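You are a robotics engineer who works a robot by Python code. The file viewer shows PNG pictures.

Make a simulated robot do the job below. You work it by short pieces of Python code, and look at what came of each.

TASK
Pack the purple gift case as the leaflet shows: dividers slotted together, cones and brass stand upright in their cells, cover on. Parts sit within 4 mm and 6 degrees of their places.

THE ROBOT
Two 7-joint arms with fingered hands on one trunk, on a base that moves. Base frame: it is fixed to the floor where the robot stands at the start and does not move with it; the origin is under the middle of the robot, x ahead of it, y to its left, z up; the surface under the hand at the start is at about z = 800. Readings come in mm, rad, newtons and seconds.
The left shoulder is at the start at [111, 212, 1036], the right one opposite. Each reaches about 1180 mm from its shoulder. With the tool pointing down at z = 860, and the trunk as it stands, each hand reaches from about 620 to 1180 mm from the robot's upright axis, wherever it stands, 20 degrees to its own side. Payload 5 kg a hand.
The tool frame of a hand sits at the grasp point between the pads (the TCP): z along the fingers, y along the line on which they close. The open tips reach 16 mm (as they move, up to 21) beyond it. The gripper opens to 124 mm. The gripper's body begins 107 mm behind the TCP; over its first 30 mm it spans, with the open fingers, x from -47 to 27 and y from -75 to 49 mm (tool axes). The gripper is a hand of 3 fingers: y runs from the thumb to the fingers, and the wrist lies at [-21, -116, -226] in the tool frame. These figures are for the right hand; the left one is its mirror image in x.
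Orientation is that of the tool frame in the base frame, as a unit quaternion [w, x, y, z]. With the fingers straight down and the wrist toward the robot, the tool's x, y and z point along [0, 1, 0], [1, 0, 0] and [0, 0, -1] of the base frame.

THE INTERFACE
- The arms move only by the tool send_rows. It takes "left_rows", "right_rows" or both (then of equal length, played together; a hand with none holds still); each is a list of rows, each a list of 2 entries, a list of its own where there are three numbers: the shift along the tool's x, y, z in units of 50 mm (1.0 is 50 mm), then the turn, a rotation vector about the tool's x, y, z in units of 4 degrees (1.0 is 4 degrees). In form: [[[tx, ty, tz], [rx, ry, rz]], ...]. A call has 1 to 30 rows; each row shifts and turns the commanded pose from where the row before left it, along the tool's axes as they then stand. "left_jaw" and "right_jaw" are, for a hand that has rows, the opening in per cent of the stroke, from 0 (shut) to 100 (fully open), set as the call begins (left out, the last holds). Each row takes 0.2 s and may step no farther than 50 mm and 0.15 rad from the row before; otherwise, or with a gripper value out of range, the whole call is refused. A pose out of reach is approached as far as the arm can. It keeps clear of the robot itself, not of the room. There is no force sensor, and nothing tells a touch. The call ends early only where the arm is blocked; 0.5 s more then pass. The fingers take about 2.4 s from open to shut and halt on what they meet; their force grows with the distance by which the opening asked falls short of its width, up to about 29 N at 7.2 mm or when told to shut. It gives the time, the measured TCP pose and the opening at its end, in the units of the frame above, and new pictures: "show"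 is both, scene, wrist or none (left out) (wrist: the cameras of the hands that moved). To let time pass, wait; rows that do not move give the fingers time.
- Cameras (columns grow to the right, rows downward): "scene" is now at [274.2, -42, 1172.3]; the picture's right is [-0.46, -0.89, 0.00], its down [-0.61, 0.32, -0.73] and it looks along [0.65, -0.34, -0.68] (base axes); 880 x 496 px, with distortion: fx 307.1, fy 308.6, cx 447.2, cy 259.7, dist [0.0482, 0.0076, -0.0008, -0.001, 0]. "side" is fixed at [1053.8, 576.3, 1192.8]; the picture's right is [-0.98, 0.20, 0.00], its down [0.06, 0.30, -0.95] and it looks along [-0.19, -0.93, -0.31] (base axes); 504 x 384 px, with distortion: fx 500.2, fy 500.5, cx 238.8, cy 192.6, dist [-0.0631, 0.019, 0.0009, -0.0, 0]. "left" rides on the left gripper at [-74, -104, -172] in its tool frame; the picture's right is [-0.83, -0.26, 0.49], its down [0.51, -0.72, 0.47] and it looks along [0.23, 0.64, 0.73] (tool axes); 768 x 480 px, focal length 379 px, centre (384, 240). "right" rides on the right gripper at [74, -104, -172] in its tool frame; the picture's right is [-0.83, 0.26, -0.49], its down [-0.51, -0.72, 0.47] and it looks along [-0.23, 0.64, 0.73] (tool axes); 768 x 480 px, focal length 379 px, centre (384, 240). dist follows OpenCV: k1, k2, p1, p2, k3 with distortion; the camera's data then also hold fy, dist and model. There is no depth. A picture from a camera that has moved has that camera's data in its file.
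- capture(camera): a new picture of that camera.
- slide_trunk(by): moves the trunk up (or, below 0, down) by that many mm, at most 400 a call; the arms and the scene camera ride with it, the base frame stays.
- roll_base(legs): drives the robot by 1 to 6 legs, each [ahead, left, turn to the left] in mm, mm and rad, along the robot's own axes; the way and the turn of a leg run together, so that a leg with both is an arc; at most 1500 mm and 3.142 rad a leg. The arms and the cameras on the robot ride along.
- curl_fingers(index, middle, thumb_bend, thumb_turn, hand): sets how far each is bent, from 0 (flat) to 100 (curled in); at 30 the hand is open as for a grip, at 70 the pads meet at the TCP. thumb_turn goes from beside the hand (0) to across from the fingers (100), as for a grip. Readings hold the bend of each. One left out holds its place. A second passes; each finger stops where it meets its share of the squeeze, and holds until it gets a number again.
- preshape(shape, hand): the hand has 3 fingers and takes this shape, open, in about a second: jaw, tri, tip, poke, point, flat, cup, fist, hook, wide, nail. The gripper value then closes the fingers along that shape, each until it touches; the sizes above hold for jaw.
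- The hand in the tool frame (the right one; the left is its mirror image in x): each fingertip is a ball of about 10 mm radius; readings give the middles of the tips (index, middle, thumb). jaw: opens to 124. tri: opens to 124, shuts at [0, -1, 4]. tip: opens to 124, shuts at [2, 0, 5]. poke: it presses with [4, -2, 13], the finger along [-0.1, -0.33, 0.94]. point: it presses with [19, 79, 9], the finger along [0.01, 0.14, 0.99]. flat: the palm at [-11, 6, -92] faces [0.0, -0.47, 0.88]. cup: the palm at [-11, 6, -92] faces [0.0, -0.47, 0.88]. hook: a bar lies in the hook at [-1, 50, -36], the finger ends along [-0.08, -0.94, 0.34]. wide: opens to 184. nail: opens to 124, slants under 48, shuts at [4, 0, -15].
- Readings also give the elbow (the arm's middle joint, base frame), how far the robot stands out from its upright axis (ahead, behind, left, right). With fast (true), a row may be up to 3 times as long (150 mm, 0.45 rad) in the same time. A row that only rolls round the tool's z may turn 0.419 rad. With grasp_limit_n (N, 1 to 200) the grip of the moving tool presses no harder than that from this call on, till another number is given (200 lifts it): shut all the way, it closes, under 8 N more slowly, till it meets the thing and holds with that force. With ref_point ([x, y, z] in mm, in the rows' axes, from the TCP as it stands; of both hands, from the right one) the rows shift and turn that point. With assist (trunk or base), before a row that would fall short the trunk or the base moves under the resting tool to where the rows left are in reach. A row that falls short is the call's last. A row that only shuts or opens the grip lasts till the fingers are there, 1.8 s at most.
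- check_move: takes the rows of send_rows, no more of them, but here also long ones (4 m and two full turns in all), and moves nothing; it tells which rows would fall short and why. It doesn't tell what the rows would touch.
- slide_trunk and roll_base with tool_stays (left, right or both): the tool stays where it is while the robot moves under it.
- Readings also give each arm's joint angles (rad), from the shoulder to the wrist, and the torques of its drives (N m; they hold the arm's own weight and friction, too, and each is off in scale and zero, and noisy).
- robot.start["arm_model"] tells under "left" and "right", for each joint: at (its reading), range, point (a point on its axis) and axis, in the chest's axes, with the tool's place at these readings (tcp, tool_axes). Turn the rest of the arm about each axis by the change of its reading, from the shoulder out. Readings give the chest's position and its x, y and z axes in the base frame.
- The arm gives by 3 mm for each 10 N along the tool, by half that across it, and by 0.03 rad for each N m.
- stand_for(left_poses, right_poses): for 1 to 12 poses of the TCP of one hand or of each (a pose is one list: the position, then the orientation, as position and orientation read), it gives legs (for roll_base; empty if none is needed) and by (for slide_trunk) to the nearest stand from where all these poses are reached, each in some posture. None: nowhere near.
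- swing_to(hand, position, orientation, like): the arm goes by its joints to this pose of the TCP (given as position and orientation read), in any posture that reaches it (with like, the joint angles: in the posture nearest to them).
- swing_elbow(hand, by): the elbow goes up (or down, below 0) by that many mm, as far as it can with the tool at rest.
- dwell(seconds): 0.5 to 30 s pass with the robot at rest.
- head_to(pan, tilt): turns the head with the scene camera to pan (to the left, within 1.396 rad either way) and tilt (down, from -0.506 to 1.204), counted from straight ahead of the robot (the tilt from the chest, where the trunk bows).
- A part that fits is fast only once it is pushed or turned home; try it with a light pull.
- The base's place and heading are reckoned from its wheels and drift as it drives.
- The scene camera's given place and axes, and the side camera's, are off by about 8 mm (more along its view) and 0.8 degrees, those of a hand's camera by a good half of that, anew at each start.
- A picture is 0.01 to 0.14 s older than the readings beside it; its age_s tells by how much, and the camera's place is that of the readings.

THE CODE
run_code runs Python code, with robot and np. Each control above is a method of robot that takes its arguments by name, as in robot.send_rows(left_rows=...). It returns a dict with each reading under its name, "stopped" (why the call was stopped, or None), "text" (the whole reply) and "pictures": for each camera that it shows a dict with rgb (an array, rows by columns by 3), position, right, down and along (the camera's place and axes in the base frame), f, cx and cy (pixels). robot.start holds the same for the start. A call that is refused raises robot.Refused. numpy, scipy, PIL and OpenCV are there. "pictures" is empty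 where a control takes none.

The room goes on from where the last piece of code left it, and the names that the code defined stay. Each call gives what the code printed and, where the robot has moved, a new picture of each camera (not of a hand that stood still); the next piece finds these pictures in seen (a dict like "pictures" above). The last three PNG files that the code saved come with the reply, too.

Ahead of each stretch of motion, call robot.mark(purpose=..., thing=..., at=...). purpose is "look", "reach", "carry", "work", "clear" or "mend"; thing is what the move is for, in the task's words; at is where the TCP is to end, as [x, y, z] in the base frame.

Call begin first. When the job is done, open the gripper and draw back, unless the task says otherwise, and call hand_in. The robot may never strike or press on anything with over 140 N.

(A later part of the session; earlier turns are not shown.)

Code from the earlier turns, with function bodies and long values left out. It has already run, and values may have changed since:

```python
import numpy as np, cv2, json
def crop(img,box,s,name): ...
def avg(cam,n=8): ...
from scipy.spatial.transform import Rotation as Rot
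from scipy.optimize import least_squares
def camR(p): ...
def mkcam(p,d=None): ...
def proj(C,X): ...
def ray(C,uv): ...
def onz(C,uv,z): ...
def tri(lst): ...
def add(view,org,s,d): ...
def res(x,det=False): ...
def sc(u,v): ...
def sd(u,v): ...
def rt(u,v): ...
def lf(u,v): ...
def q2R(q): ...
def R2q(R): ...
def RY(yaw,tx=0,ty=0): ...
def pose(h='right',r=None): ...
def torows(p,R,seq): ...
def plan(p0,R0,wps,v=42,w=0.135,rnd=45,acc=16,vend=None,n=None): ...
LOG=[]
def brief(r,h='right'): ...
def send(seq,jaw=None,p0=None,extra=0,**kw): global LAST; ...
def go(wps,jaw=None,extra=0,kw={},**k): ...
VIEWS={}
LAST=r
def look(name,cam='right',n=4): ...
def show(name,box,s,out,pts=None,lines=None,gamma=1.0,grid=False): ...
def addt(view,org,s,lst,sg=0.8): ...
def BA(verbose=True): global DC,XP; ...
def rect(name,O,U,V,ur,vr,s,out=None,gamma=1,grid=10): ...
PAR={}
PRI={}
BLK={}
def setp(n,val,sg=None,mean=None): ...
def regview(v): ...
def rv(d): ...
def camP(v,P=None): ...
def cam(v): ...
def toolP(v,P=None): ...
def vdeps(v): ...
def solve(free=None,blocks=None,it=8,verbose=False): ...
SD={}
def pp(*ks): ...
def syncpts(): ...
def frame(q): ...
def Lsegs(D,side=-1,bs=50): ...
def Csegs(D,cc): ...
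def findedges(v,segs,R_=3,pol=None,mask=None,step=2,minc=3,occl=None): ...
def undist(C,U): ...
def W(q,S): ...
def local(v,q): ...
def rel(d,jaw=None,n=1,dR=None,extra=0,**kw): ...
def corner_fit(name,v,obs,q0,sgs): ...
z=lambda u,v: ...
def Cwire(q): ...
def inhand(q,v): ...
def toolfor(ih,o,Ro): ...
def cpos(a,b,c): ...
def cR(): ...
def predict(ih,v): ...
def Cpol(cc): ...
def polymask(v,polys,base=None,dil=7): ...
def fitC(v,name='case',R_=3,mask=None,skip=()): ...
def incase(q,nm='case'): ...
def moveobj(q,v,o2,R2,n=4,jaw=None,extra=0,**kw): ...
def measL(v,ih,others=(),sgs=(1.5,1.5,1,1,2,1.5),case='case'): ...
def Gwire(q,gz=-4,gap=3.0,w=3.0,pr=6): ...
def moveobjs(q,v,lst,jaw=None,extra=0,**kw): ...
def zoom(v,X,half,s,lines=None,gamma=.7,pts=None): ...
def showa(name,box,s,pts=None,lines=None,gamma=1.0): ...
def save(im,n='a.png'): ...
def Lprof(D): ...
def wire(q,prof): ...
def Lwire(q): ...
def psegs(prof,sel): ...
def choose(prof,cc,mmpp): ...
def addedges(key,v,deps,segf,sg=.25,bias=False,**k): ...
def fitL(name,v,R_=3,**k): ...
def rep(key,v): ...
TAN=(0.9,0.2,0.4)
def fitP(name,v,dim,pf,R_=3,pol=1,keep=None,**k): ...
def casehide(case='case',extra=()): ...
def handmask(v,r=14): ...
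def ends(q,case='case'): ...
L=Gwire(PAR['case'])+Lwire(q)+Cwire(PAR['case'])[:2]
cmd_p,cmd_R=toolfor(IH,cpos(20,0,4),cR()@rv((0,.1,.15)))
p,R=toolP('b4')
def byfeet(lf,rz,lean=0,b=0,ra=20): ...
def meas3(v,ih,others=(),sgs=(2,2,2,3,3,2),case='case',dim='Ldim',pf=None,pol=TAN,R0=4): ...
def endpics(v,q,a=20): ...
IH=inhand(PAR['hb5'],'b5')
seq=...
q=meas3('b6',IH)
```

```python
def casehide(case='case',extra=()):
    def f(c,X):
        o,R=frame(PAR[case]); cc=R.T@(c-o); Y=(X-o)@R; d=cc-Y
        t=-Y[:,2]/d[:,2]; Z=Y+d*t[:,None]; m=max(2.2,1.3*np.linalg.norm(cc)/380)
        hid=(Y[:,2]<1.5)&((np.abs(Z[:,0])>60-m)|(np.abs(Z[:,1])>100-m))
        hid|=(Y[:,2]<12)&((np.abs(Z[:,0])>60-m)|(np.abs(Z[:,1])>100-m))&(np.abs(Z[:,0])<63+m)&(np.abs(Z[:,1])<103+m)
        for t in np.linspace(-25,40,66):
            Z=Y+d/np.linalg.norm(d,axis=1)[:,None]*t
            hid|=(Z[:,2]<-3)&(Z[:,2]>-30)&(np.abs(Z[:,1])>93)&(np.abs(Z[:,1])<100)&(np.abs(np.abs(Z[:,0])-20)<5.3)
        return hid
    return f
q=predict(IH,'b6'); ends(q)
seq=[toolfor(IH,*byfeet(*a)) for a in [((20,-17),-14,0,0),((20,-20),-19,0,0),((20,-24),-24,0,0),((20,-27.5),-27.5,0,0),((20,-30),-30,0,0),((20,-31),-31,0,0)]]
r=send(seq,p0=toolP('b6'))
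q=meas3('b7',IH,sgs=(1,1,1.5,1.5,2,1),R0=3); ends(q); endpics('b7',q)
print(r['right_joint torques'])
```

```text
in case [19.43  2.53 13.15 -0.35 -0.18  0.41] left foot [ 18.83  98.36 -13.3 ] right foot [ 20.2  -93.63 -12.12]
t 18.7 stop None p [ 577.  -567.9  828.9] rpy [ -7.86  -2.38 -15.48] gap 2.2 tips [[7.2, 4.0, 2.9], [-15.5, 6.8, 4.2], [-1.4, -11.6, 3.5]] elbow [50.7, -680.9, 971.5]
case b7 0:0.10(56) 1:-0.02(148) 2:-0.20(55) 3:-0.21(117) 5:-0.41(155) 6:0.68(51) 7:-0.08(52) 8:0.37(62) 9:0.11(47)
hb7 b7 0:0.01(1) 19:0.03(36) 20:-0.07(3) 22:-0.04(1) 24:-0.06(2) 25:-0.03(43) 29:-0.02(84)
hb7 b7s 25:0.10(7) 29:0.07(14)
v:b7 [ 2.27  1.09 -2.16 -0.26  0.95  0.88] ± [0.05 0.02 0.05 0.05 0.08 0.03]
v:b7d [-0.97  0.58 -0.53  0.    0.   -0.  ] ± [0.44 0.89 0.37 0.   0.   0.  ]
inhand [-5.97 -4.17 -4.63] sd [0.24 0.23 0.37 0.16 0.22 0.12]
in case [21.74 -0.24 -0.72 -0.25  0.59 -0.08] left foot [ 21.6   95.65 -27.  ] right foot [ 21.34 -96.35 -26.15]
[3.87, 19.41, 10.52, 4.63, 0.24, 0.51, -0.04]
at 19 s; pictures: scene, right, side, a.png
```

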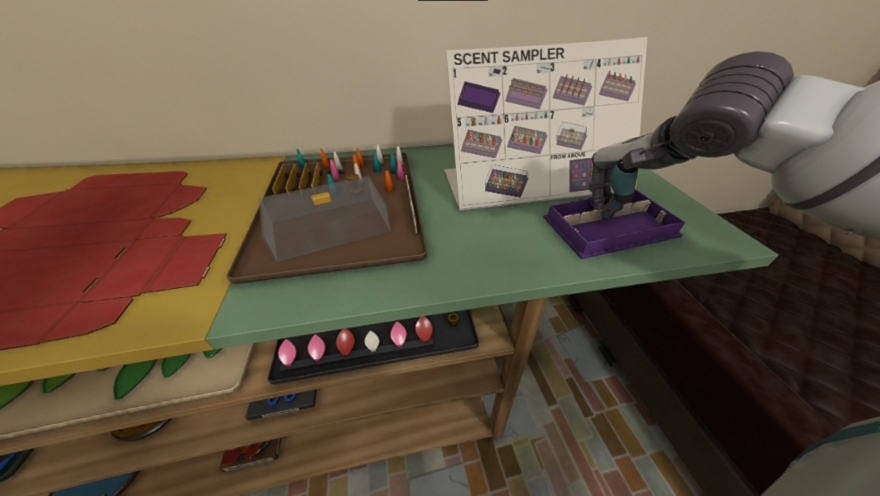

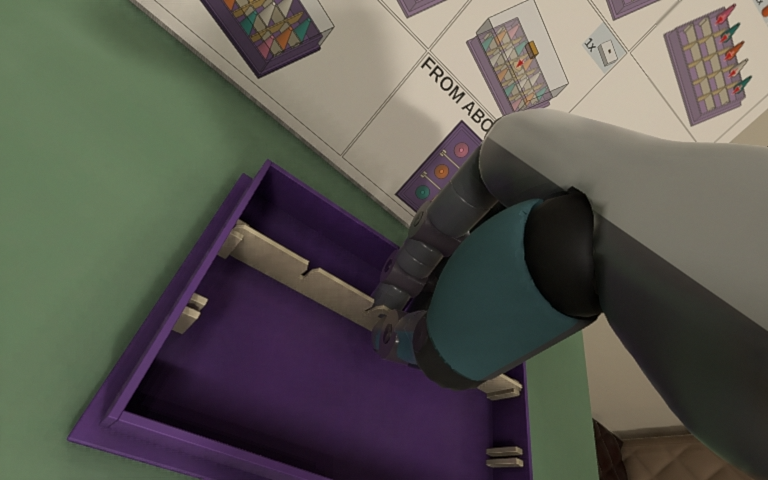

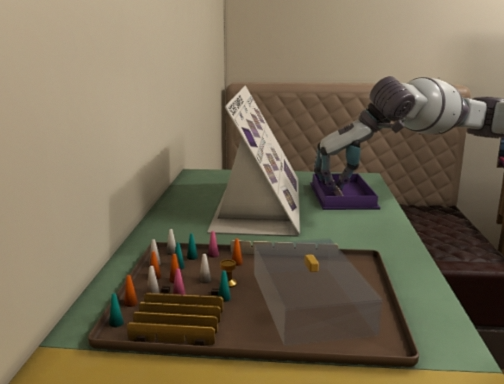

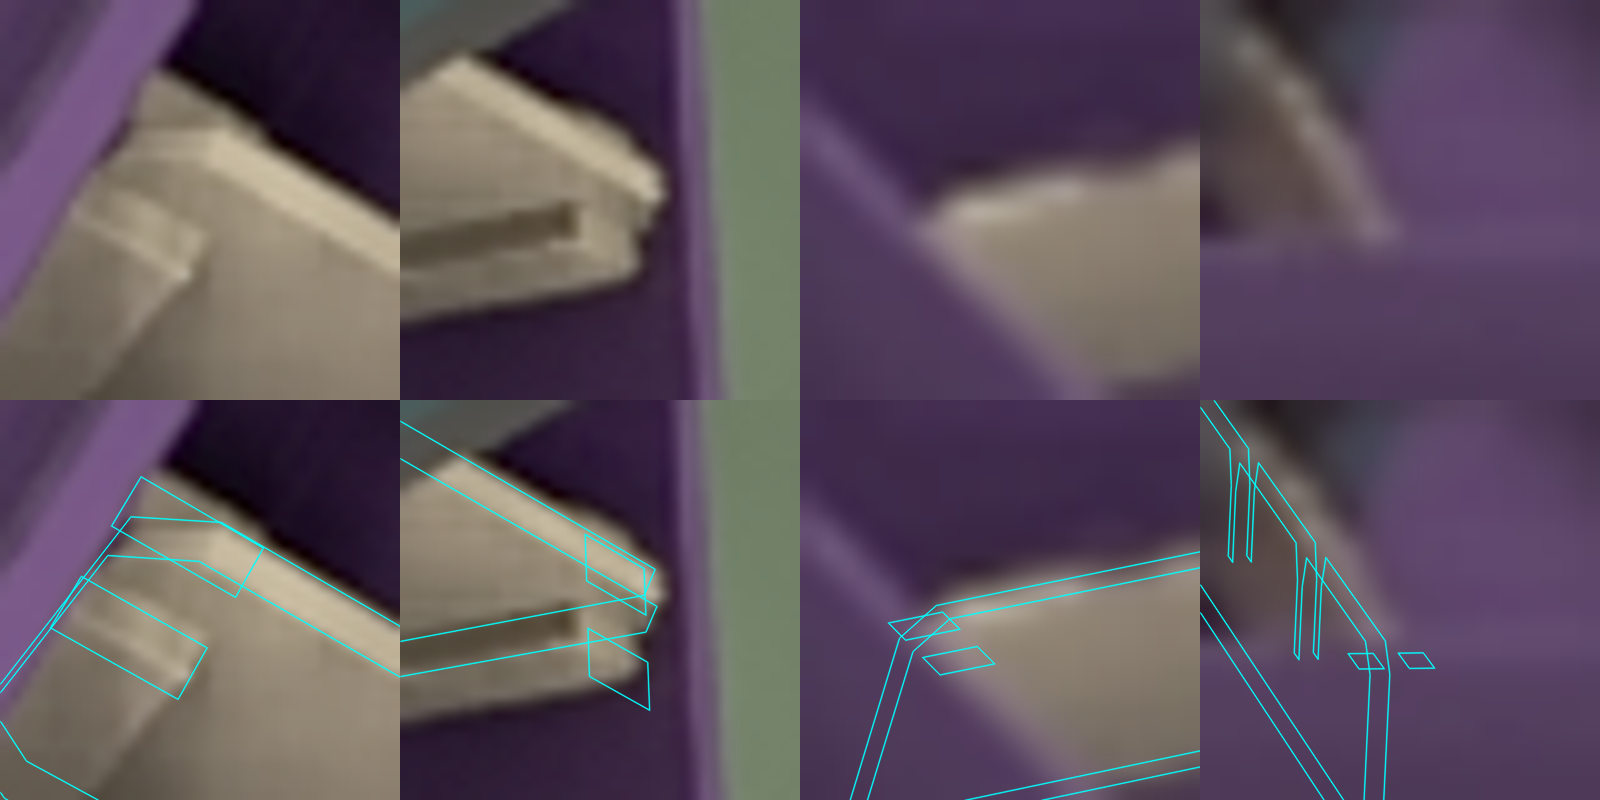

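```python
TC=seq[-1]
def freeze(pred):
    for k in [k for k in BLK if pred(k)]: BLK.pop(k)
freeze(lambda k:k[1][:2] in('b3','b4','b5','b6','b7'))
CN=[0]
def newcase(sg=(3,3,.02,.02,.02,2)):
    """the case may have slid: archive the old pose under another name"""
    CN[0]+=1; old=f'case{CN[0]}'; PAR[old]=PAR['case'].copy(); PRI[old]=PRI['case']
    for k in [k for k in BLK if 'case' in BLK[k][0]]:
        deps,f=BLK.pop(k)
        def g(P,f=f,old=old):
            s=P['case']; P['case']=P[old]
            try: return f(P)
            finally: P['case']=s
        BLK[(old,)+tuple(k[1:])]=([old if d=='case' else d for d in deps],g)
    setp('case',PAR['case'],sg)
newcase()
for v in ['b7','b7s','b7d']: PAR['v:'+v][:]=0
PRI['v:b7d']=(np.zeros(6),np.array([.01]*3+[.001]*3))
for R_ in (6,3,2):
    ws=[Lwire(np.r_[cpos(20,0,-.5),0,0,PAR['case'][5]])]
    fitC('b7',R_=R_,mask=polymask('b7',ws))
    for u in ('b7s','b7d'): fitC(u,R_=2,skip=(2,3,8,9,1,6),mask=polymask(u,ws,base=handmask(u),dil=3))
    solve(free=['case','v:b7','v:b7s'])
rep('case','b7'); pp('case','case1','v:b7')
setp('hb7',np.r_[cpos(20,0,-.5),0,0,PAR['case'][5]],[.2,.2,2,1,.5,.1])
for R_ in (3,2):
    fitL('hb7','b7',R_,pol=TAN,occl=casehide()); fitL('hb7','b7s',1.5,pol=TAN,occl=casehide(),mask=handmask('b7s'),minc=8); solve(free=['hb7'])
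ends(PAR['hb7']); rep('hb7','b7')
# tray
setp('tray0',[887,-106,815.5,0,0,-17.7],[9,9,9,.05,.05,3]); setp('Tdim',[426,328,4.5],[9,9,2])
def Twire(q):
    o,R=frame(q); A,B,t=PAR['Tdim']; return [[o+R@np.array([a*(A/2-d),b*(B/2-d),0]) for a,b in [(1,1),(1,-1),(-1,-1),(-1,1),(1,1)]] for d in (0,t)]
save(showa('a1',(0,0,500,480),2,lines=Twire(PAR['tray0']),gamma=.7),'a.png')
save(np.vstack([showa('0side',(85,230,435,370),4,lines=Twire(PAR['tray0']),gamma=.7),showa('0right',(0,50,350,200),4,lines=Twire(PAR['tray0']),gamma=.7)]),'b.png')
```

```text
case b7 0:-0.02(57) 1:-0.23(141) 2:0.09(55) 3:0.07(115) 5:0.28(150) 6:-0.06(63) 7:0.06(51) 8:-0.12(72) 9:-0.02(50) 10:-0.09(38)
case [ 552.67 -568.17  832.78    0.05   -0.02  -11.31] ± [0.26 0.41 0.02 0.02 0.02 0.13]
case1 [ 552.43 -566.63  832.78    0.05   -0.02  -10.4 ] ± None
v:b7 [ 0.24 -0.29 -0.7   0.07 -0.    0.1 ] ± [0.26 0.42 0.05 0.04 0.05 0.13]
in case [19.61 -0.27  0.34  0.11 -0.13  0.02] left foot [ 19.64  95.78 -25.34] right foot [ 19.7  -96.22 -25.7 ]
hb7 b7 0:0.09(1) 19:-0.03(37) 20:-0.13(3) 22:-0.07(1) 24:-0.02(2) 25:-0.01(43) 29:-0.01(84)
at 19 s; pictures: a.png, b.png
```

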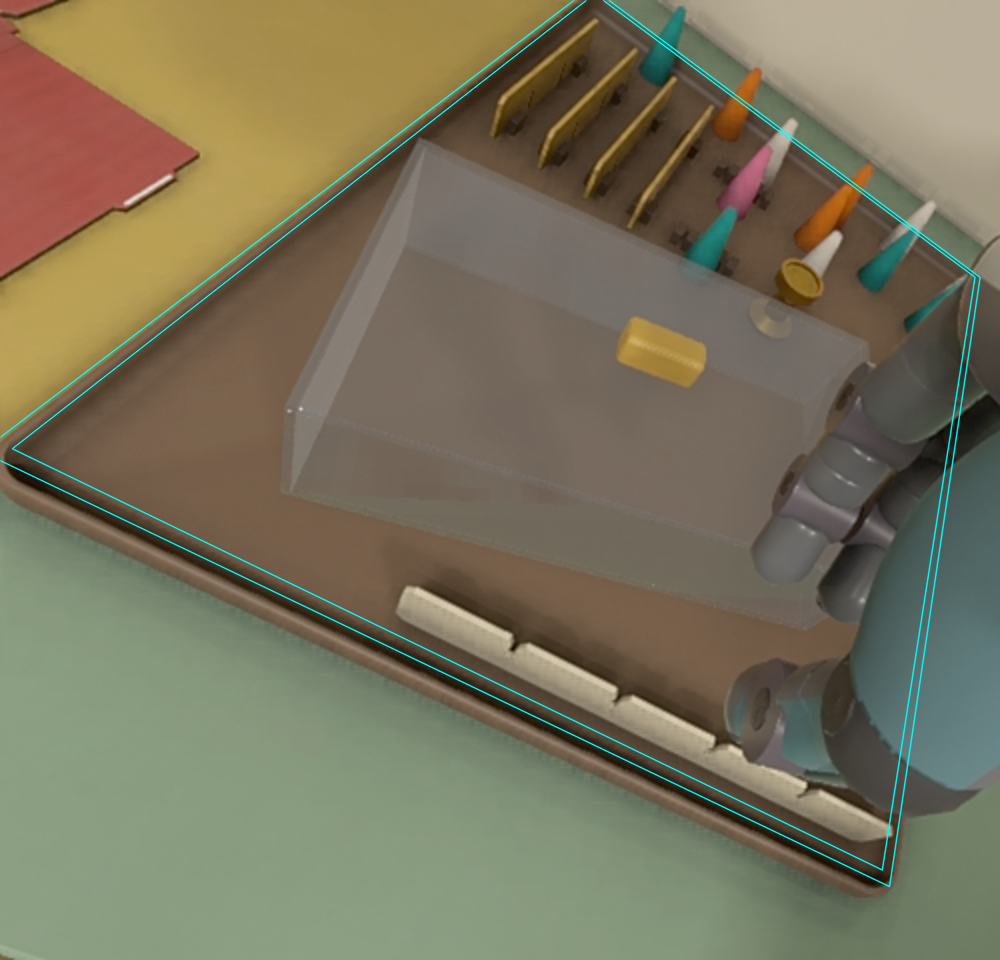

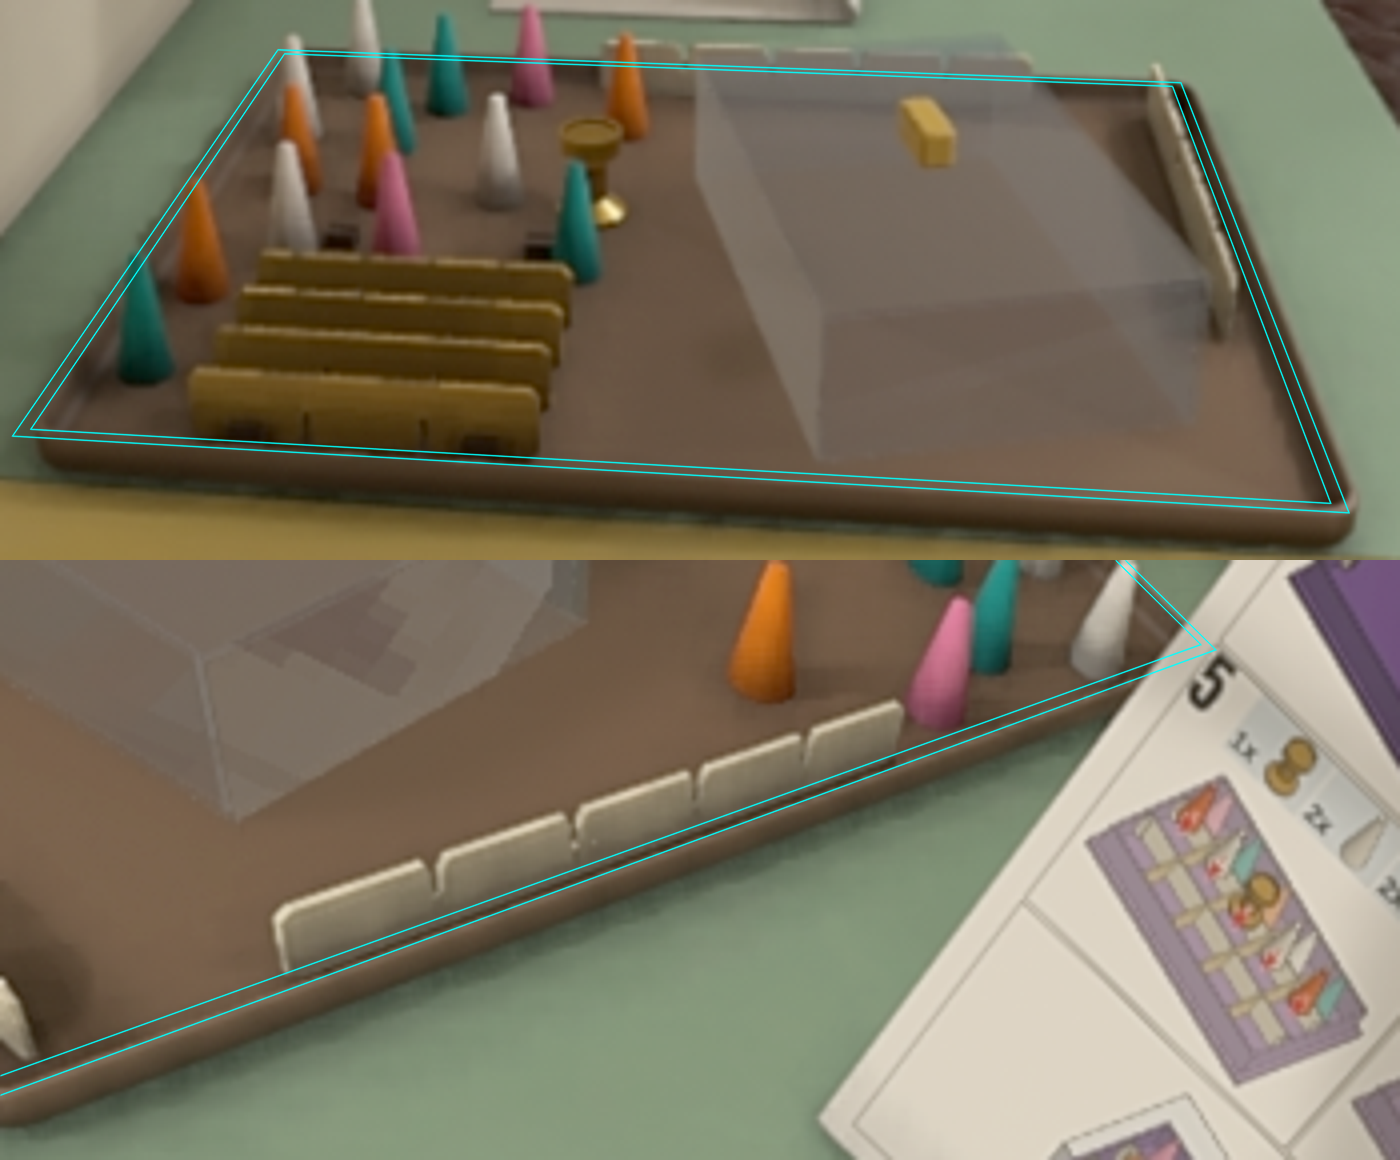

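```python
setp('tray0',[882,-107,816.5,0,0,-17.7],[9,9,9,.05,.05,3]); setp('Tdim',[429,330,4.5],[9,9,.3]); setp('tabz',[803.4],[3])
def Tsegs(D,sel,dz):
    A,B,t=D; S=[]
    for ax,sg,kind,lo,hi in sel:
        h=(A,B)[ax]/2-(t if kind=='in' else 0); z=dz if kind=='foot' else 0; n=-sg if kind=='in' else sg
        S.append([(sg*h,lo,z),(sg*h,hi,z),(n,0,0)] if ax==0 else [(lo,sg*h,z),(hi,sg*h,z),(0,n,0)])
    return np.array(S,float)
BRN=(0.3,-1,-.3)
TS={'a1':([(0,-1,'in',-140,140),(1,1,'out',-190,190),(0,-1,'foot',-140,140)],[1,-1,BRN]),
    'a2':([(0,-1,'in',-140,130),(0,-1,'foot',-140,130),(1,1,'out',-170,-30)],[1,BRN,-1]),
    '0side':([(0,-1,'out',-140,140),(1,-1,'out',-200,-150),(0,1,'out',100,150),(1,1,'foot',-190,190)],[BRN,BRN,BRN,-1]),
    '0left':([(0,1,'out',-100,0),(1,-1,'out',80,190),(1,1,'out',-100,190)],[BRN,BRN,-1]),
    '0right':([(1,-1,'foot',-190,100),(1,-1,'in',-190,-160)],[BRN,1]),
    '0scene':([(0,-1,'foot',-140,140),(1,1,'out',-190,190),(1,-1,'out',-190,190)],[BRN,-1,BRN])}
for R_ in (6,3,2):
    for v,(sel,pol) in TS.items():
        addedges('tray0',v,['tray0','Tdim','tabz'],lambda P,sel=sel:W(P['tray0'],Tsegs(P['Tdim'],sel,P['tabz'][0]-P['tray0'][2])),R_=R_ if v[0]=='a' else min(R_,3),pol=pol,sg=1.0)
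    solve(free=['tray0','Tdim','tabz'])
for v in TS: rep('tray0',v)
pp('tray0','Tdim','tabz','L1','L2'); print(incase(PAR['L1'],'tray0'),incase(PAR['L2'],'tray0'))
freeze(lambda k:k[0]=='tray0')
save(showa('a2',(0,100,400,400),3,lines=Twire(PAR['tray0']),gamma=.7),'a.png')
save(np.vstack([showa('0side',(85,230,435,370),4,lines=Twire(PAR['tray0']),gamma=.7),showa('b7d',(85,230,435,370),4,lines=Twire(PAR['tray0'])+Lwire(PAR['L1']),gamma=.7)]),'b.png')
```

```text
tray0 a1 0:-0.73(213) 1:-0.31(159) 2:-0.21(208)
tray0 a2 0:-0.13(187) 1:-0.66(208) 2:0.52(76)
tray0 0side 0:-0.38(49) 1:0.98(13) 2:0.18(7) 3:0.29(123)
tray0 0left 0:-0.06(34) 1:0.04(42) 2:-1.49(82)
tray0 0right 0:0.23(120) 1:0.00(18)
tray0 0scene 0:0.61(86) 1:0.11(58) 2:-0.12(46)
tray0 [ 885.24 -106.27  813.4    -0.02    0.04  -17.81] ± [0.29 0.16 0.4  0.04 0.05 0.05]
Tdim [434.04 329.88   3.44] ± [0.64 0.43 0.25]
tabz [803.14] ± [0.38]
L1 [ 798.61 -238.21  830.39   -0.01   -0.01   72.58] ± [0.63 0.64 0.82 0.05 0.05 0.1 ]
L2 [681.95 -96.64 830.39  -0.04   0.01 -17.73] ± [0.58 0.64 0.81 0.05 0.05 0.09]
[ -42.13 -152.12   16.93   -0.02   -0.05   90.39] [-196.51  -53.02   16.86   -0.02   -0.03    0.08]
at 19 s; pictures: a.png, b.png
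```

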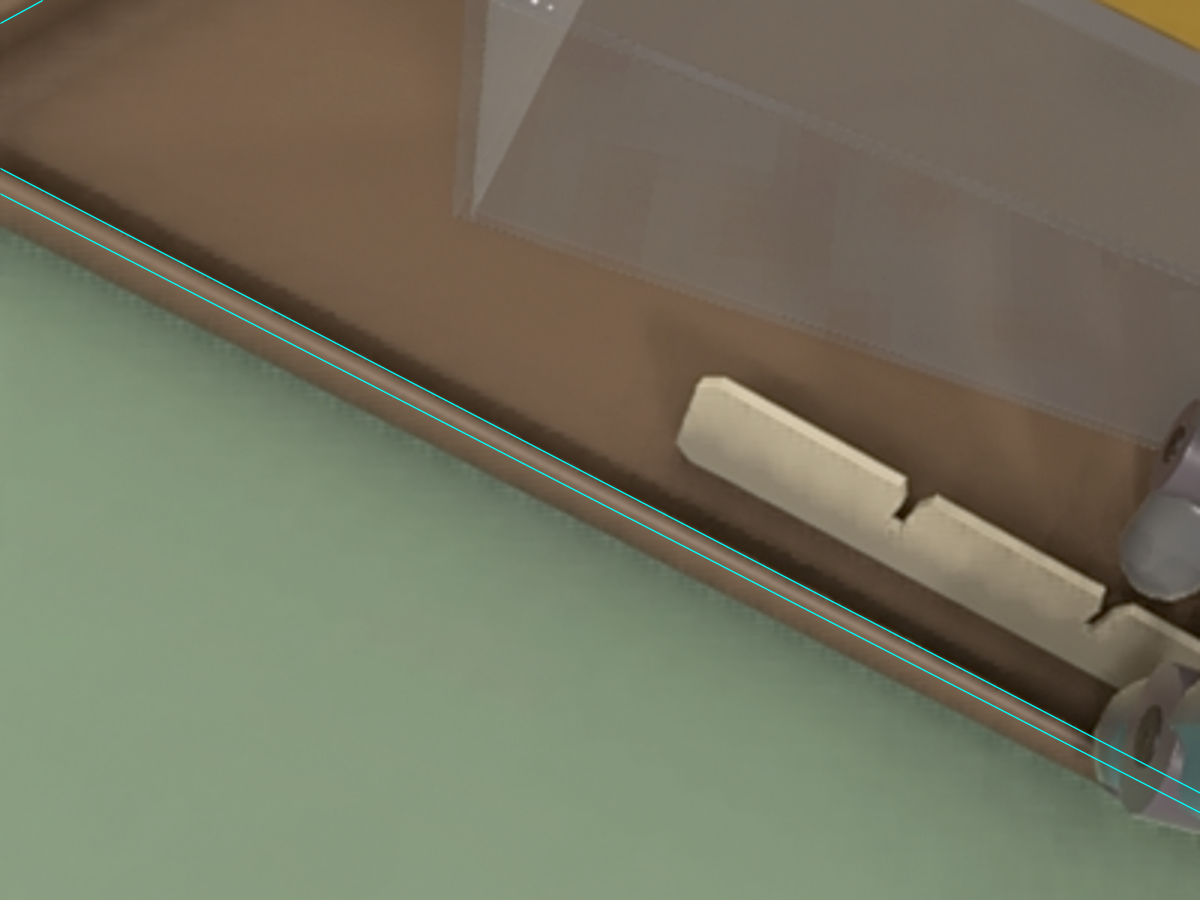

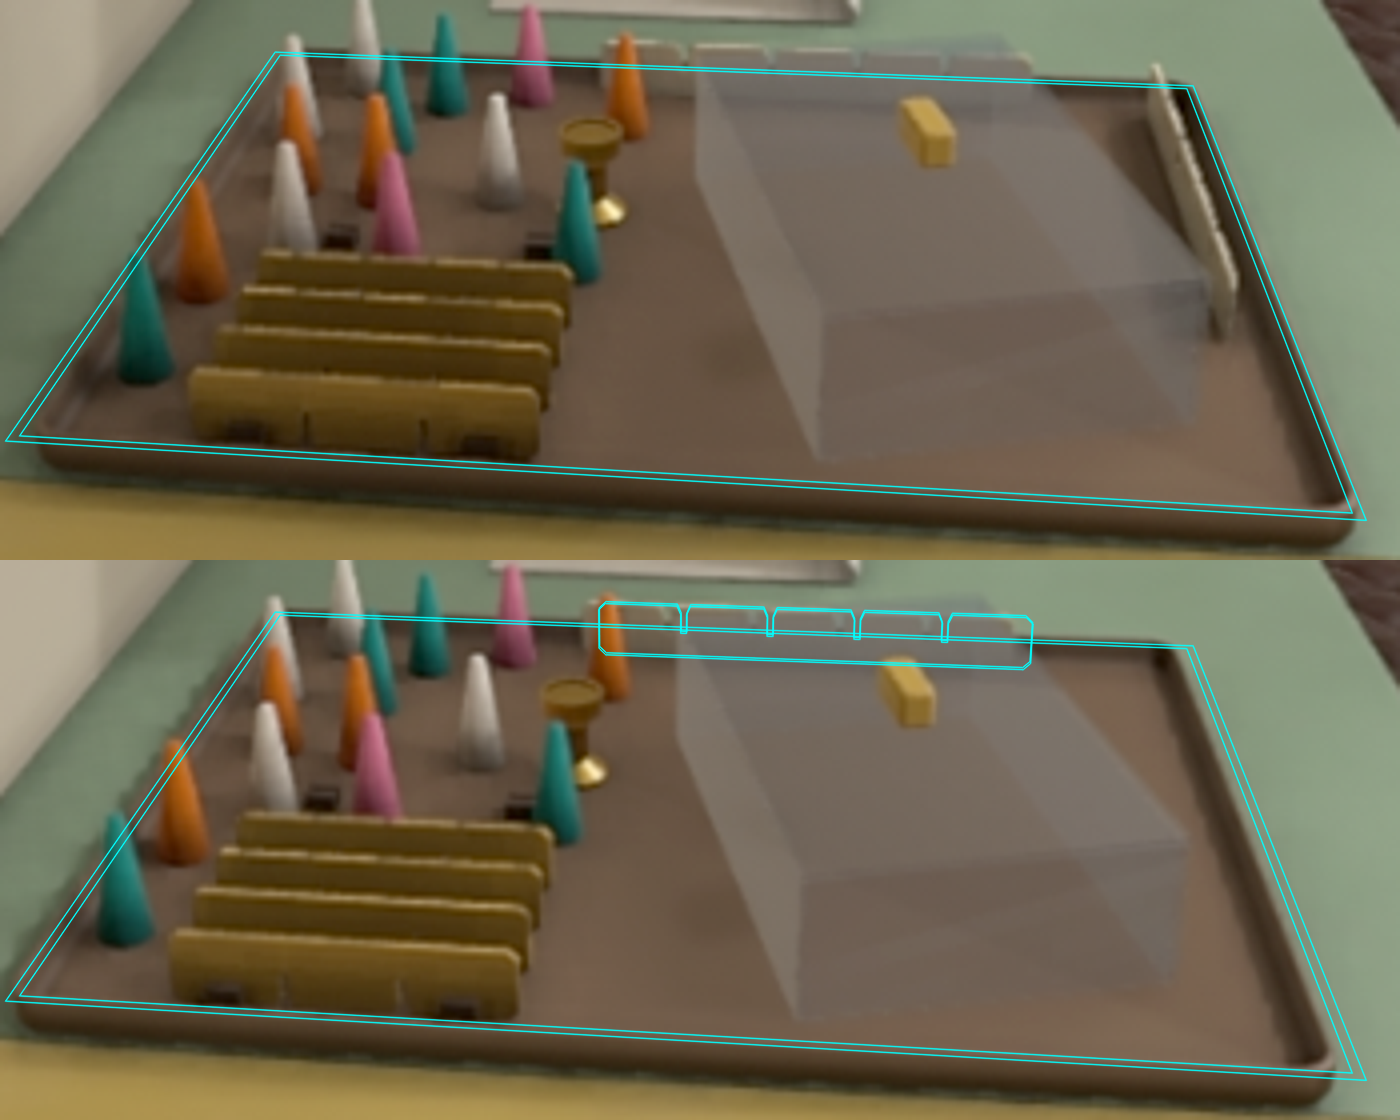

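```python
LF=np.array([[748,-329,803],[623,-731,803],[763,-770,1065],[889,-374,1065.]])
def dleaf(X):
    e1=LF[1]-LF[0]; e2=LF[3]-LF[0]; u=np.clip((X-LF[0])@e1/(e1@e1),0,1); v=np.clip((X-LF[0])@e2/(e2@e2),0,1)
    d=np.linalg.norm(X-(LF[0]+u[:,None]*e1+v[:,None]*e2),axis=1)
    # its foot and prop behind
    B0=LF[0]+[150,-48,0]; e2=B0-LF[0]; v=np.clip((X-LF[0])@e2/(e2@e2),0,1)
    return np.minimum(d,np.linalg.norm(X-(LF[0]+u[:,None]*e1+v[:,None]*e2),axis=1))
def spheres(gap=15):
    h=gap/2+10
    return np.array([(8,h,5,11),(-16,h,5,11),(0,-h,4,12),(8,h+8,-5,10),(-16,h+12,-5,10),(8,h*.7+22,-33,11),(-16,h*.7+36,-31,11),(8,h*.3+28,-62,12),(-16,h*.3+38,-62,12),(8,30,-92,14),(-16,40,-92,14),(0,-h-16,-14,12),(0,-h*.6-36,-56,17),(0,-h*.3-42,-85,19),(0,-47,-111,20),(-5,0,-120,32),(-10,-45,-145,35),(-15,-85,-175,40),(-21,-116,-226,62),(74,-104,-172,28),(35,-100,-172,20)],float)
WALL=(np.array([1215.,-31]),np.array([np.cos(np.radians(-17.7)),np.sin(np.radians(-17.7))]))
def clear(seq,gap=15):
    S=spheres(gap); dl=[];dw=[]
    for p,R in seq:
        X=p+S[:,:3]@R.T; dl.append((dleaf(X)-S[:,3]).min()); dw.append((-(X[:,:2]-WALL[0])@WALL[1]-S[:,3]).min())
    return round(min(dl)),round(min(dw))
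print('wall check',[(onz(cam('0left'),u,803)[:2]-WALL[0])@WALL[1] for u in [(450,166),(600,108)]])
TCLOG=[]
def send(seq,jaw=None,p0=None,extra=0,**kw):
    global LAST,TC
    p,R=p0 or TC
    rows=torows(p,R,seq)+[[[0,0,0],[0,0,0]]]*extra
    # TC follows the rows exactly, whatever pose they were planned from
    while rows:
        a=dict(right_rows=rows[:30],**kw); rows=rows[30:]
        if jaw is not None: a['right_jaw']=float(jaw); jaw=None
        r=robot.send_rows(**a); LAST=r; LOG.append({k:v for k,v in r.items() if k!='pictures'})
        for t_,w_ in a['right_rows']: TC=(TC[0]+TC[1]@np.array(t_)*50,TC[1]@rv(np.array(w_)*4))
        if r['stopped']: print(r['text']); TC=pose(); break
    brief(r); p,R=pose(); print('   reading-cmd',p-TC[0],np.degrees(Rot.from_matrix(R@TC[1].T).as_rotvec())); return r
def go(wps,jaw=None,extra=0,kw={},pre=(),gap=15,**k):
    p,R=pre[-1] if pre else TC; seq=list(pre)+plan(p,R,wps,**k); c=clear(seq,gap); print('rows',len(seq),'clearance leaflet, wall',c)
    assert min(c)>12
    return send(seq,jaw,extra=extra,**kw)
TRAYSHIFT=7.5*frame(PAR['tray0'])[1][:,0]
L1c=PAR['L1'][:3]+TRAYSHIFT
def grasppose(o,yaw,z,bx=4.,ay=2.0,dy=0):
    R=RY(yaw+dy); p=np.array(o,float)+R[:,0]*bx+R[:,1]*ay; p[2]=z; return p,R
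pg,Rg=grasppose(L1c,72.58,868,dy=-3)
p,R=TC
robot.mark(purpose='clear',thing='long divider',at=list(p+[0,0,55]))
r=go([(p+[0,0,50],R)],jaw=11,pre=[(p+[0,0,2],R),(p+[0,0,3],R)],acc=10,vend=30)
look('c0'); look('c0s','scene')
```

```text
wall check [np.float64(-12.844778415746454), np.float64(-3.9668044239837776)]
rows 6 clearance leaflet, wall (58, 387)
t 20.4 stop None p [ 577.6 -567.4  874.2] rpy [ -7.79  -2.29 -15.48] gap 15.3 tips [[8.7, 16.3, 5.6], [-15.1, 15.9, 5.5], [-0.3, -17.8, 3.7]] elbow [65.1, -685.4, 973.7]
   reading-cmd [ 1.29 -0.97 -0.47] [ 0.13  0.12 -0.4 ]
at 20 s; pictures: scene, right, side
```

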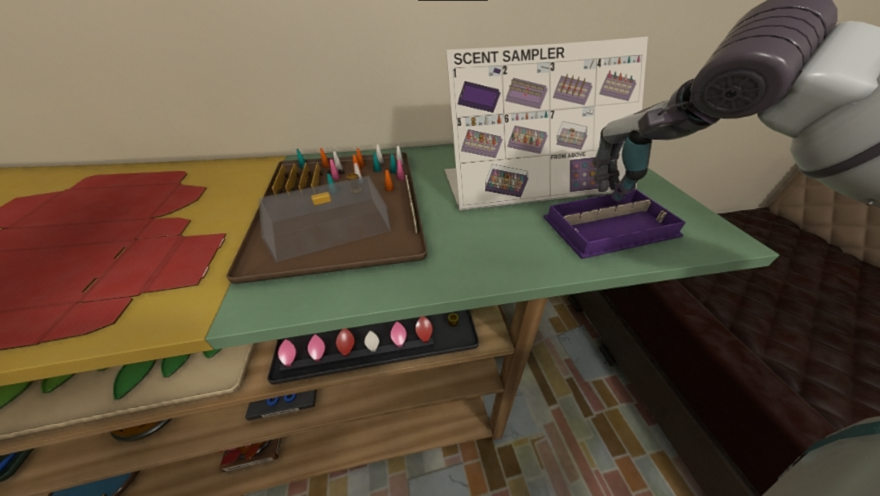

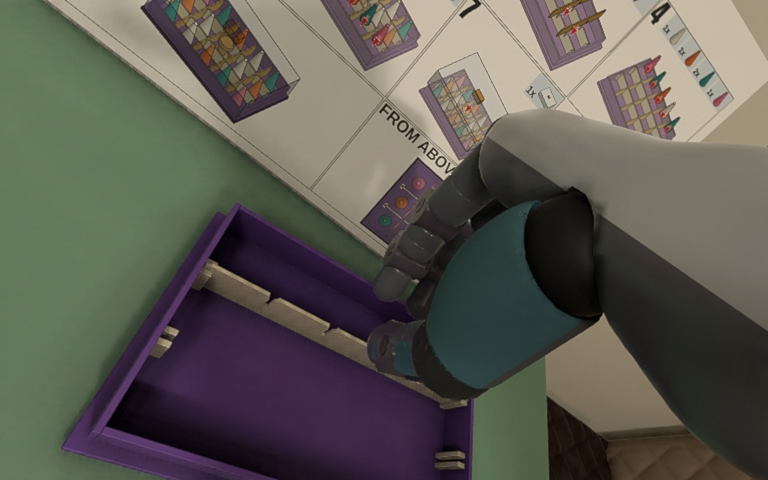

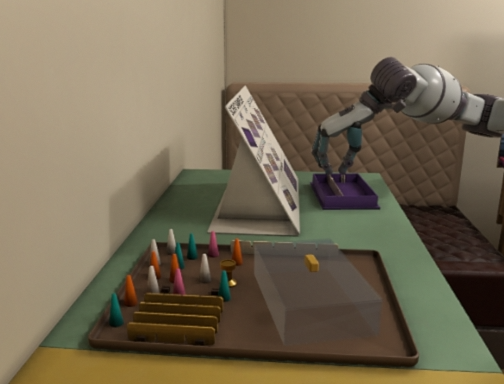

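```python
robot.mark(purpose='reach',thing='long divider',at=list(pg))
r=go([((655,-350,900),RY(30)),(pg+[-10,0,20],RY(66)),(pg,Rg)],rnd=80,vend=8)
look('c1'); look('c1s','scene'); look('c1d','side'); VIEWS['c1s']['with']='c1'; VIEWS['c1d']['with']='c1'
setp('L1n',np.r_[L1c,0,0,72.58],[9,9,9,.05,.05,3])
save(showa('c1',(150,130,600,460),3,lines=Lwire(PAR['L1n'])))
```

```text
rows 16 clearance leaflet, wall (47, 253)
t 24.0 stop None p [ 807.6 -241.7  868.7] rpy [ 0.15 -0.2  68.91] gap 15.4 tips [[8.7, 16.3, 5.6], [-15.1, 15.9, 5.5], [-0.3, -17.8, 3.7]] elbow [407.2, -582.4, 1126.3]
   reading-cmd [ 4.9  -4.47  0.7 ] [ 0.25  0.07 -0.67]
at 24 s; pictures: scene, right, side, a.png
```

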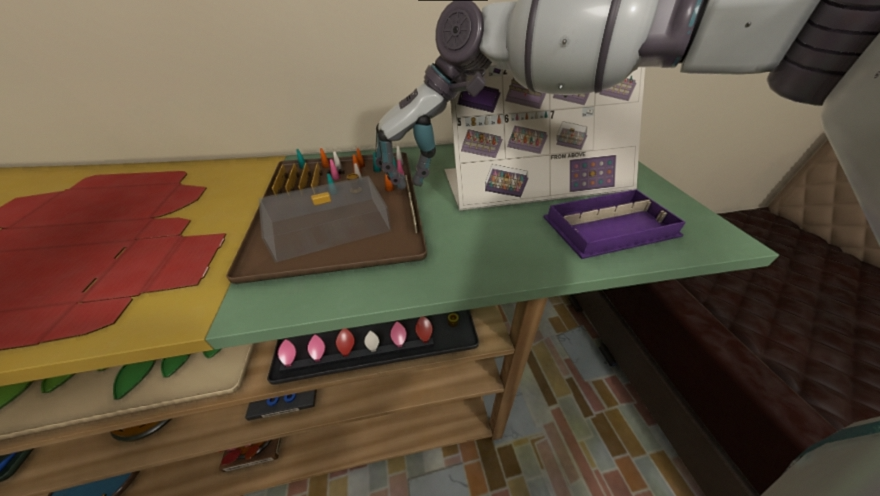

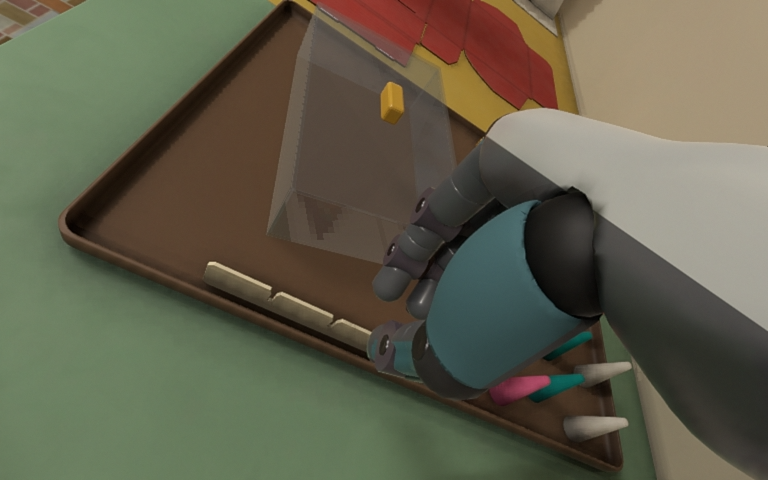

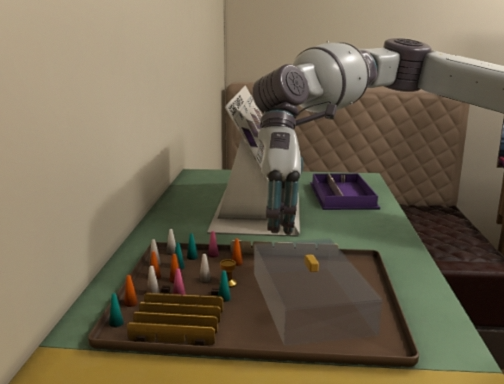

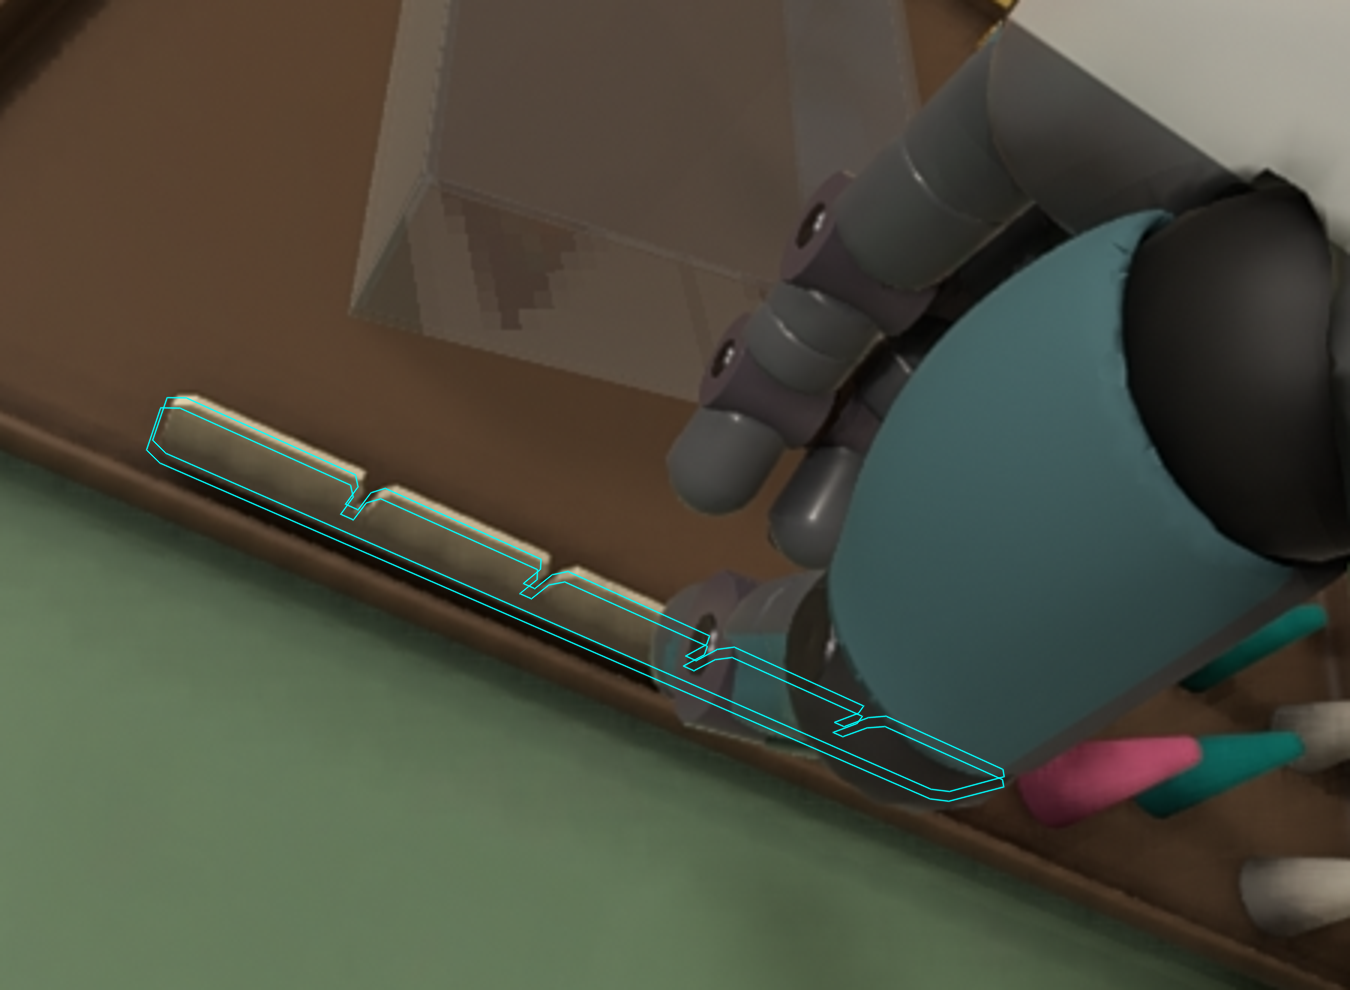

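```python
TCLOG=[(seq_[0],seq_[1],np.array(l['right_position']),q2R(l['right_orientation'])) for seq_,l in [((p+[0,0,50],R),LOG[-2]),(TC,LOG[-1])]]
def retrack():
    global TC,TCLOG
    c=np.mean([a[0] for a in TCLOG],0)
    def f(x):
        G=rv(x[3:]); return np.concatenate([np.r_[(c+G@(a-c)+x[:3]-b)/1.0,np.degrees(Rot.from_matrix(G@A@B.T).as_rotvec())/.3] for a,A,b,B in TCLOG])
    s=least_squares(f,np.zeros(6),loss='soft_l1'); x=s.x; G=rv(x[3:])
    TCLOG=[(c+G@(a-c)+x[:3],G@A,b,B) for a,A,b,B in TCLOG]; TC=(c+G@(TC[0]-c)+x[:3],G@TC[1]); return x
print(retrack()); print([(b-a,np.degrees(Rot.from_matrix(B@A.T).as_rotvec())) for a,A,b,B in TCLOG])
def logtc():
    TCLOG.append((TC[0].copy(),TC[1].copy())+pose()); retrack()
setp('L1n',np.r_[L1c[:2]+[2,0],PAR['L2'][2],0,0,72.58],[9,9,.05,.05,.05,3])
for R_ in (4,2,1.5):
    fitL('L1n','c1',R_); solve(free=['L1n'])
rep('L1n','c1'); pp('L1n')
pg,Rg=grasppose(PAR['L1n'][:3],PAR['L1n'][5],830.2,dy=-3); print(pg)
robot.mark(purpose='reach',thing='long divider',at=list(pg))
r=go([(pg+[0,0,20],Rg),(pg,Rg)],jaw=8,v=15,acc=8,vend=4); logtc()
look('c2'); look('c2d','side'); VIEWS['c2d']['with']='c2'
p,R=pose(); tips=[p+R@np.array(t) for t in LAST['right_fingertips']]
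save(showa('c2',(200,210,550,440),4,pts=tips,lines=Lwire(PAR['L1n'])))
```

```text
[ 3.1  -2.72  0.11  0.22  0.08 -0.64]
[(array([ 0.01,  0.49, -0.11]), array([-0.09,  0.04,  0.24])), (array([-0.01, -0.49,  0.11]), array([ 0.03, -0.  , -0.03]))]
L1n c1 13:0.08(13) 14:-0.36(1) 18:0.17(1) 19:0.09(35) 20:-0.23(1) 21:-0.11(3) 22:-0.06(1) 24:-0.68(1) 25:0.08(38) 26:0.08(2) 27:-0.01(8) 28:0.15(2) 29:0.15(101)
L1n [ 807.59 -239.    830.41    0.02    0.04   73.02] ± [0.04 0.05 0.05 0.05 0.05 0.05]
[ 804.52 -235.75  830.2 ]
rows 6 clearance leaflet, wall (26, 248)
t 25.5 stop None p [ 803.6 -233.9  830.3] rpy [-0.15  0.21 69.96] gap 8.9 tips [[7.9, 14.0, 5.4], [-15.7, 13.9, 5.6], [0.1, -15.0, 3.7]] elbow [412.4, -578.1, 1115.6]
   reading-cmd [-0.92  1.85  0.1 ] [-0.25 -0.07 -0.06]
at 26 s; pictures: scene, right, side, a.png
```

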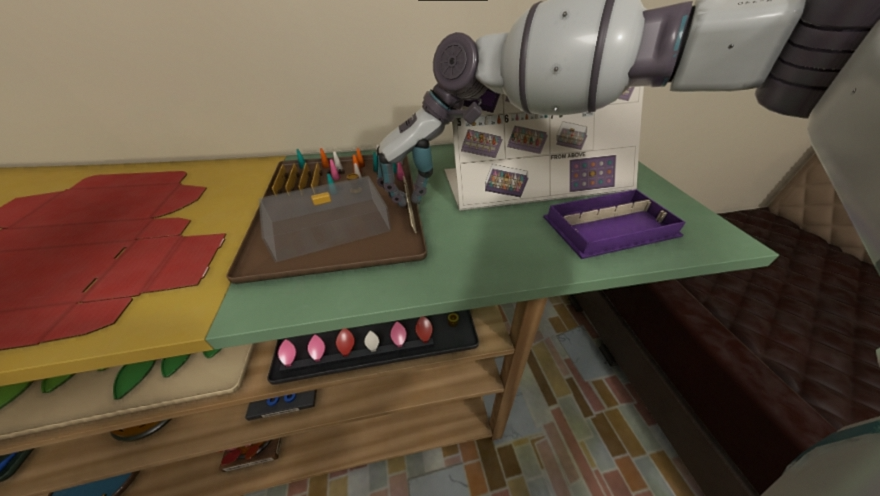

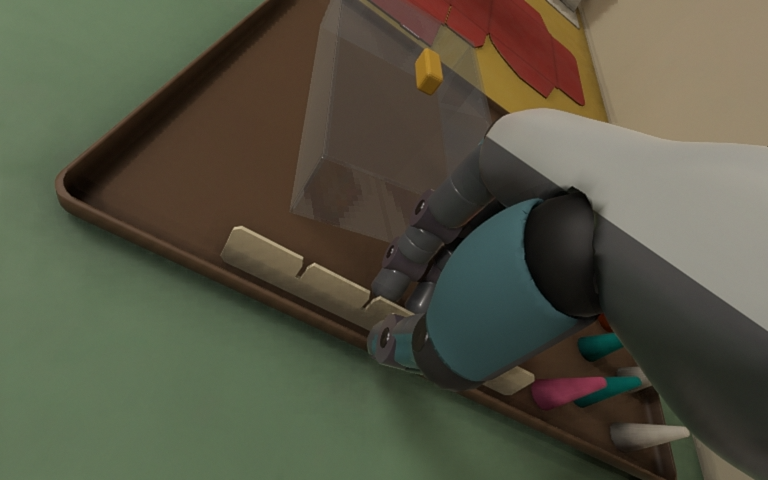

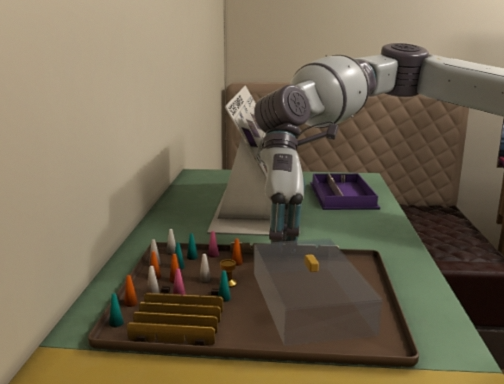

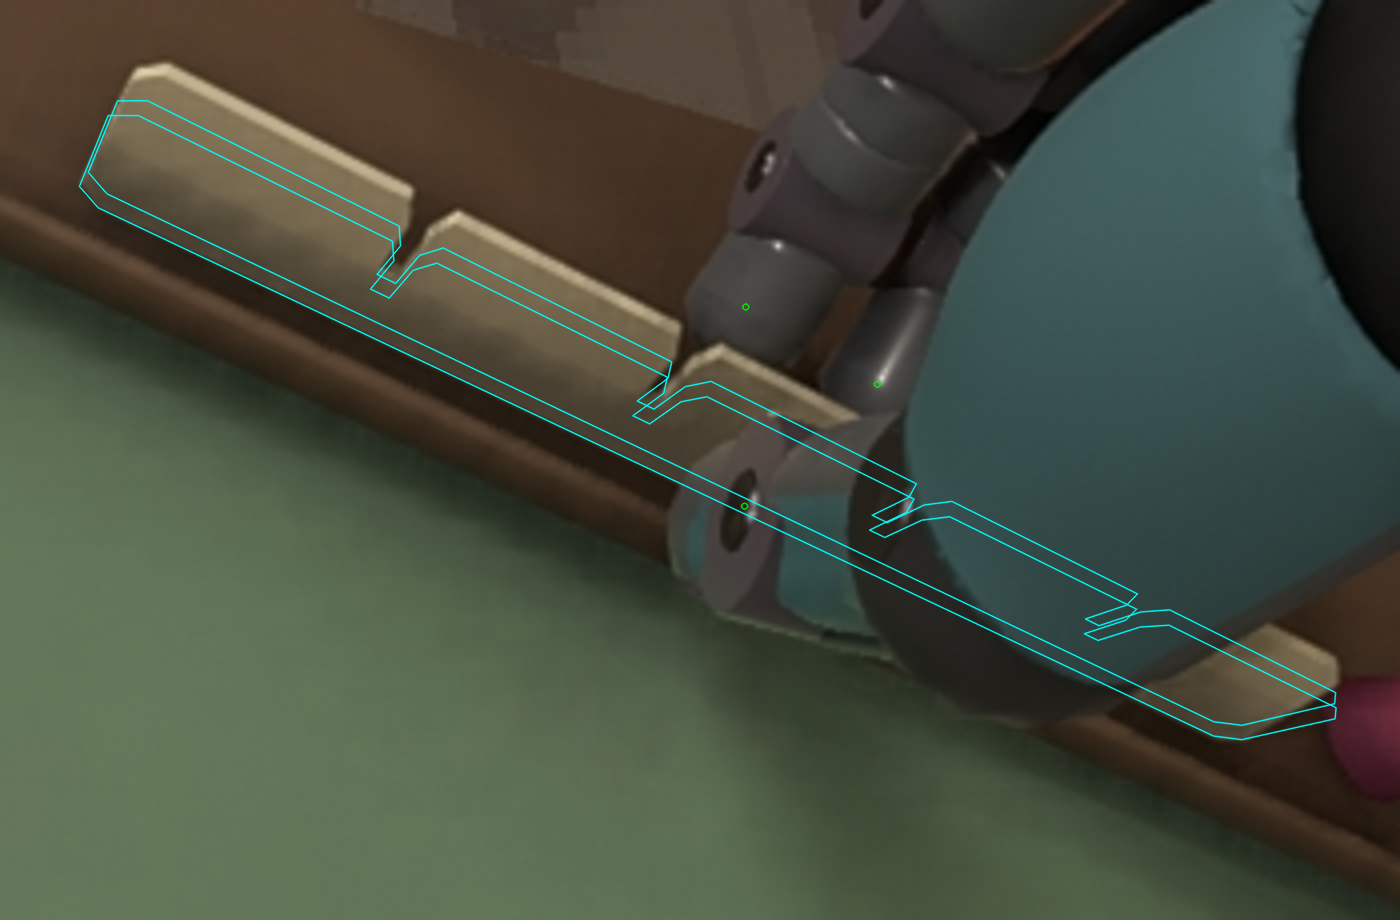

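```python
q0=PAR['L1n'].copy(); q0[:3]+=5.3*frame(q0)[1][:,0]; q0[4]=12
setp('hc2',q0,[3,3,1,.3,6,2])
for R_ in (4,2,1.5):
    fitL('hc2','c2',R_); solve(free=['hc2'])
rep('hc2','c2'); pp('hc2')
o,Ro=frame(PAR['hc2']); p,R=toolP('c2')
print('top in tool',R.T@(o-p),'foot in tool',R.T@(o+Ro@[0,0,-25.9]-p),'old top',R.T@(PAR['L1n'][:3]-p))
```

```text
hc2 c2 0:0.22(1) 1:-0.00(2) 16:0.20(1) 19:-0.00(39) 20:-0.03(2) 21:-0.06(7) 22:0.27(1) 23:0.02(7) 24:-0.61(2) 25:-0.01(43) 26:-0.01(3) 27:-0.00(16) 28:-0.03(3) 29:0.01(94) 30:0.13(2) 31:-0.04(15)
hc2 [ 809.14 -233.35  830.9     0.07   15.56   72.97] ± [0.04 0.08 0.13 0.07 0.18 0.05]
top in tool [-5.02  2.41 -0.6 ] foot in tool [-5.26 -4.4  24.39] old top [-5.5  -3.42 -0.07]
at 26 s; pictures: none, as the robot has not moved
```

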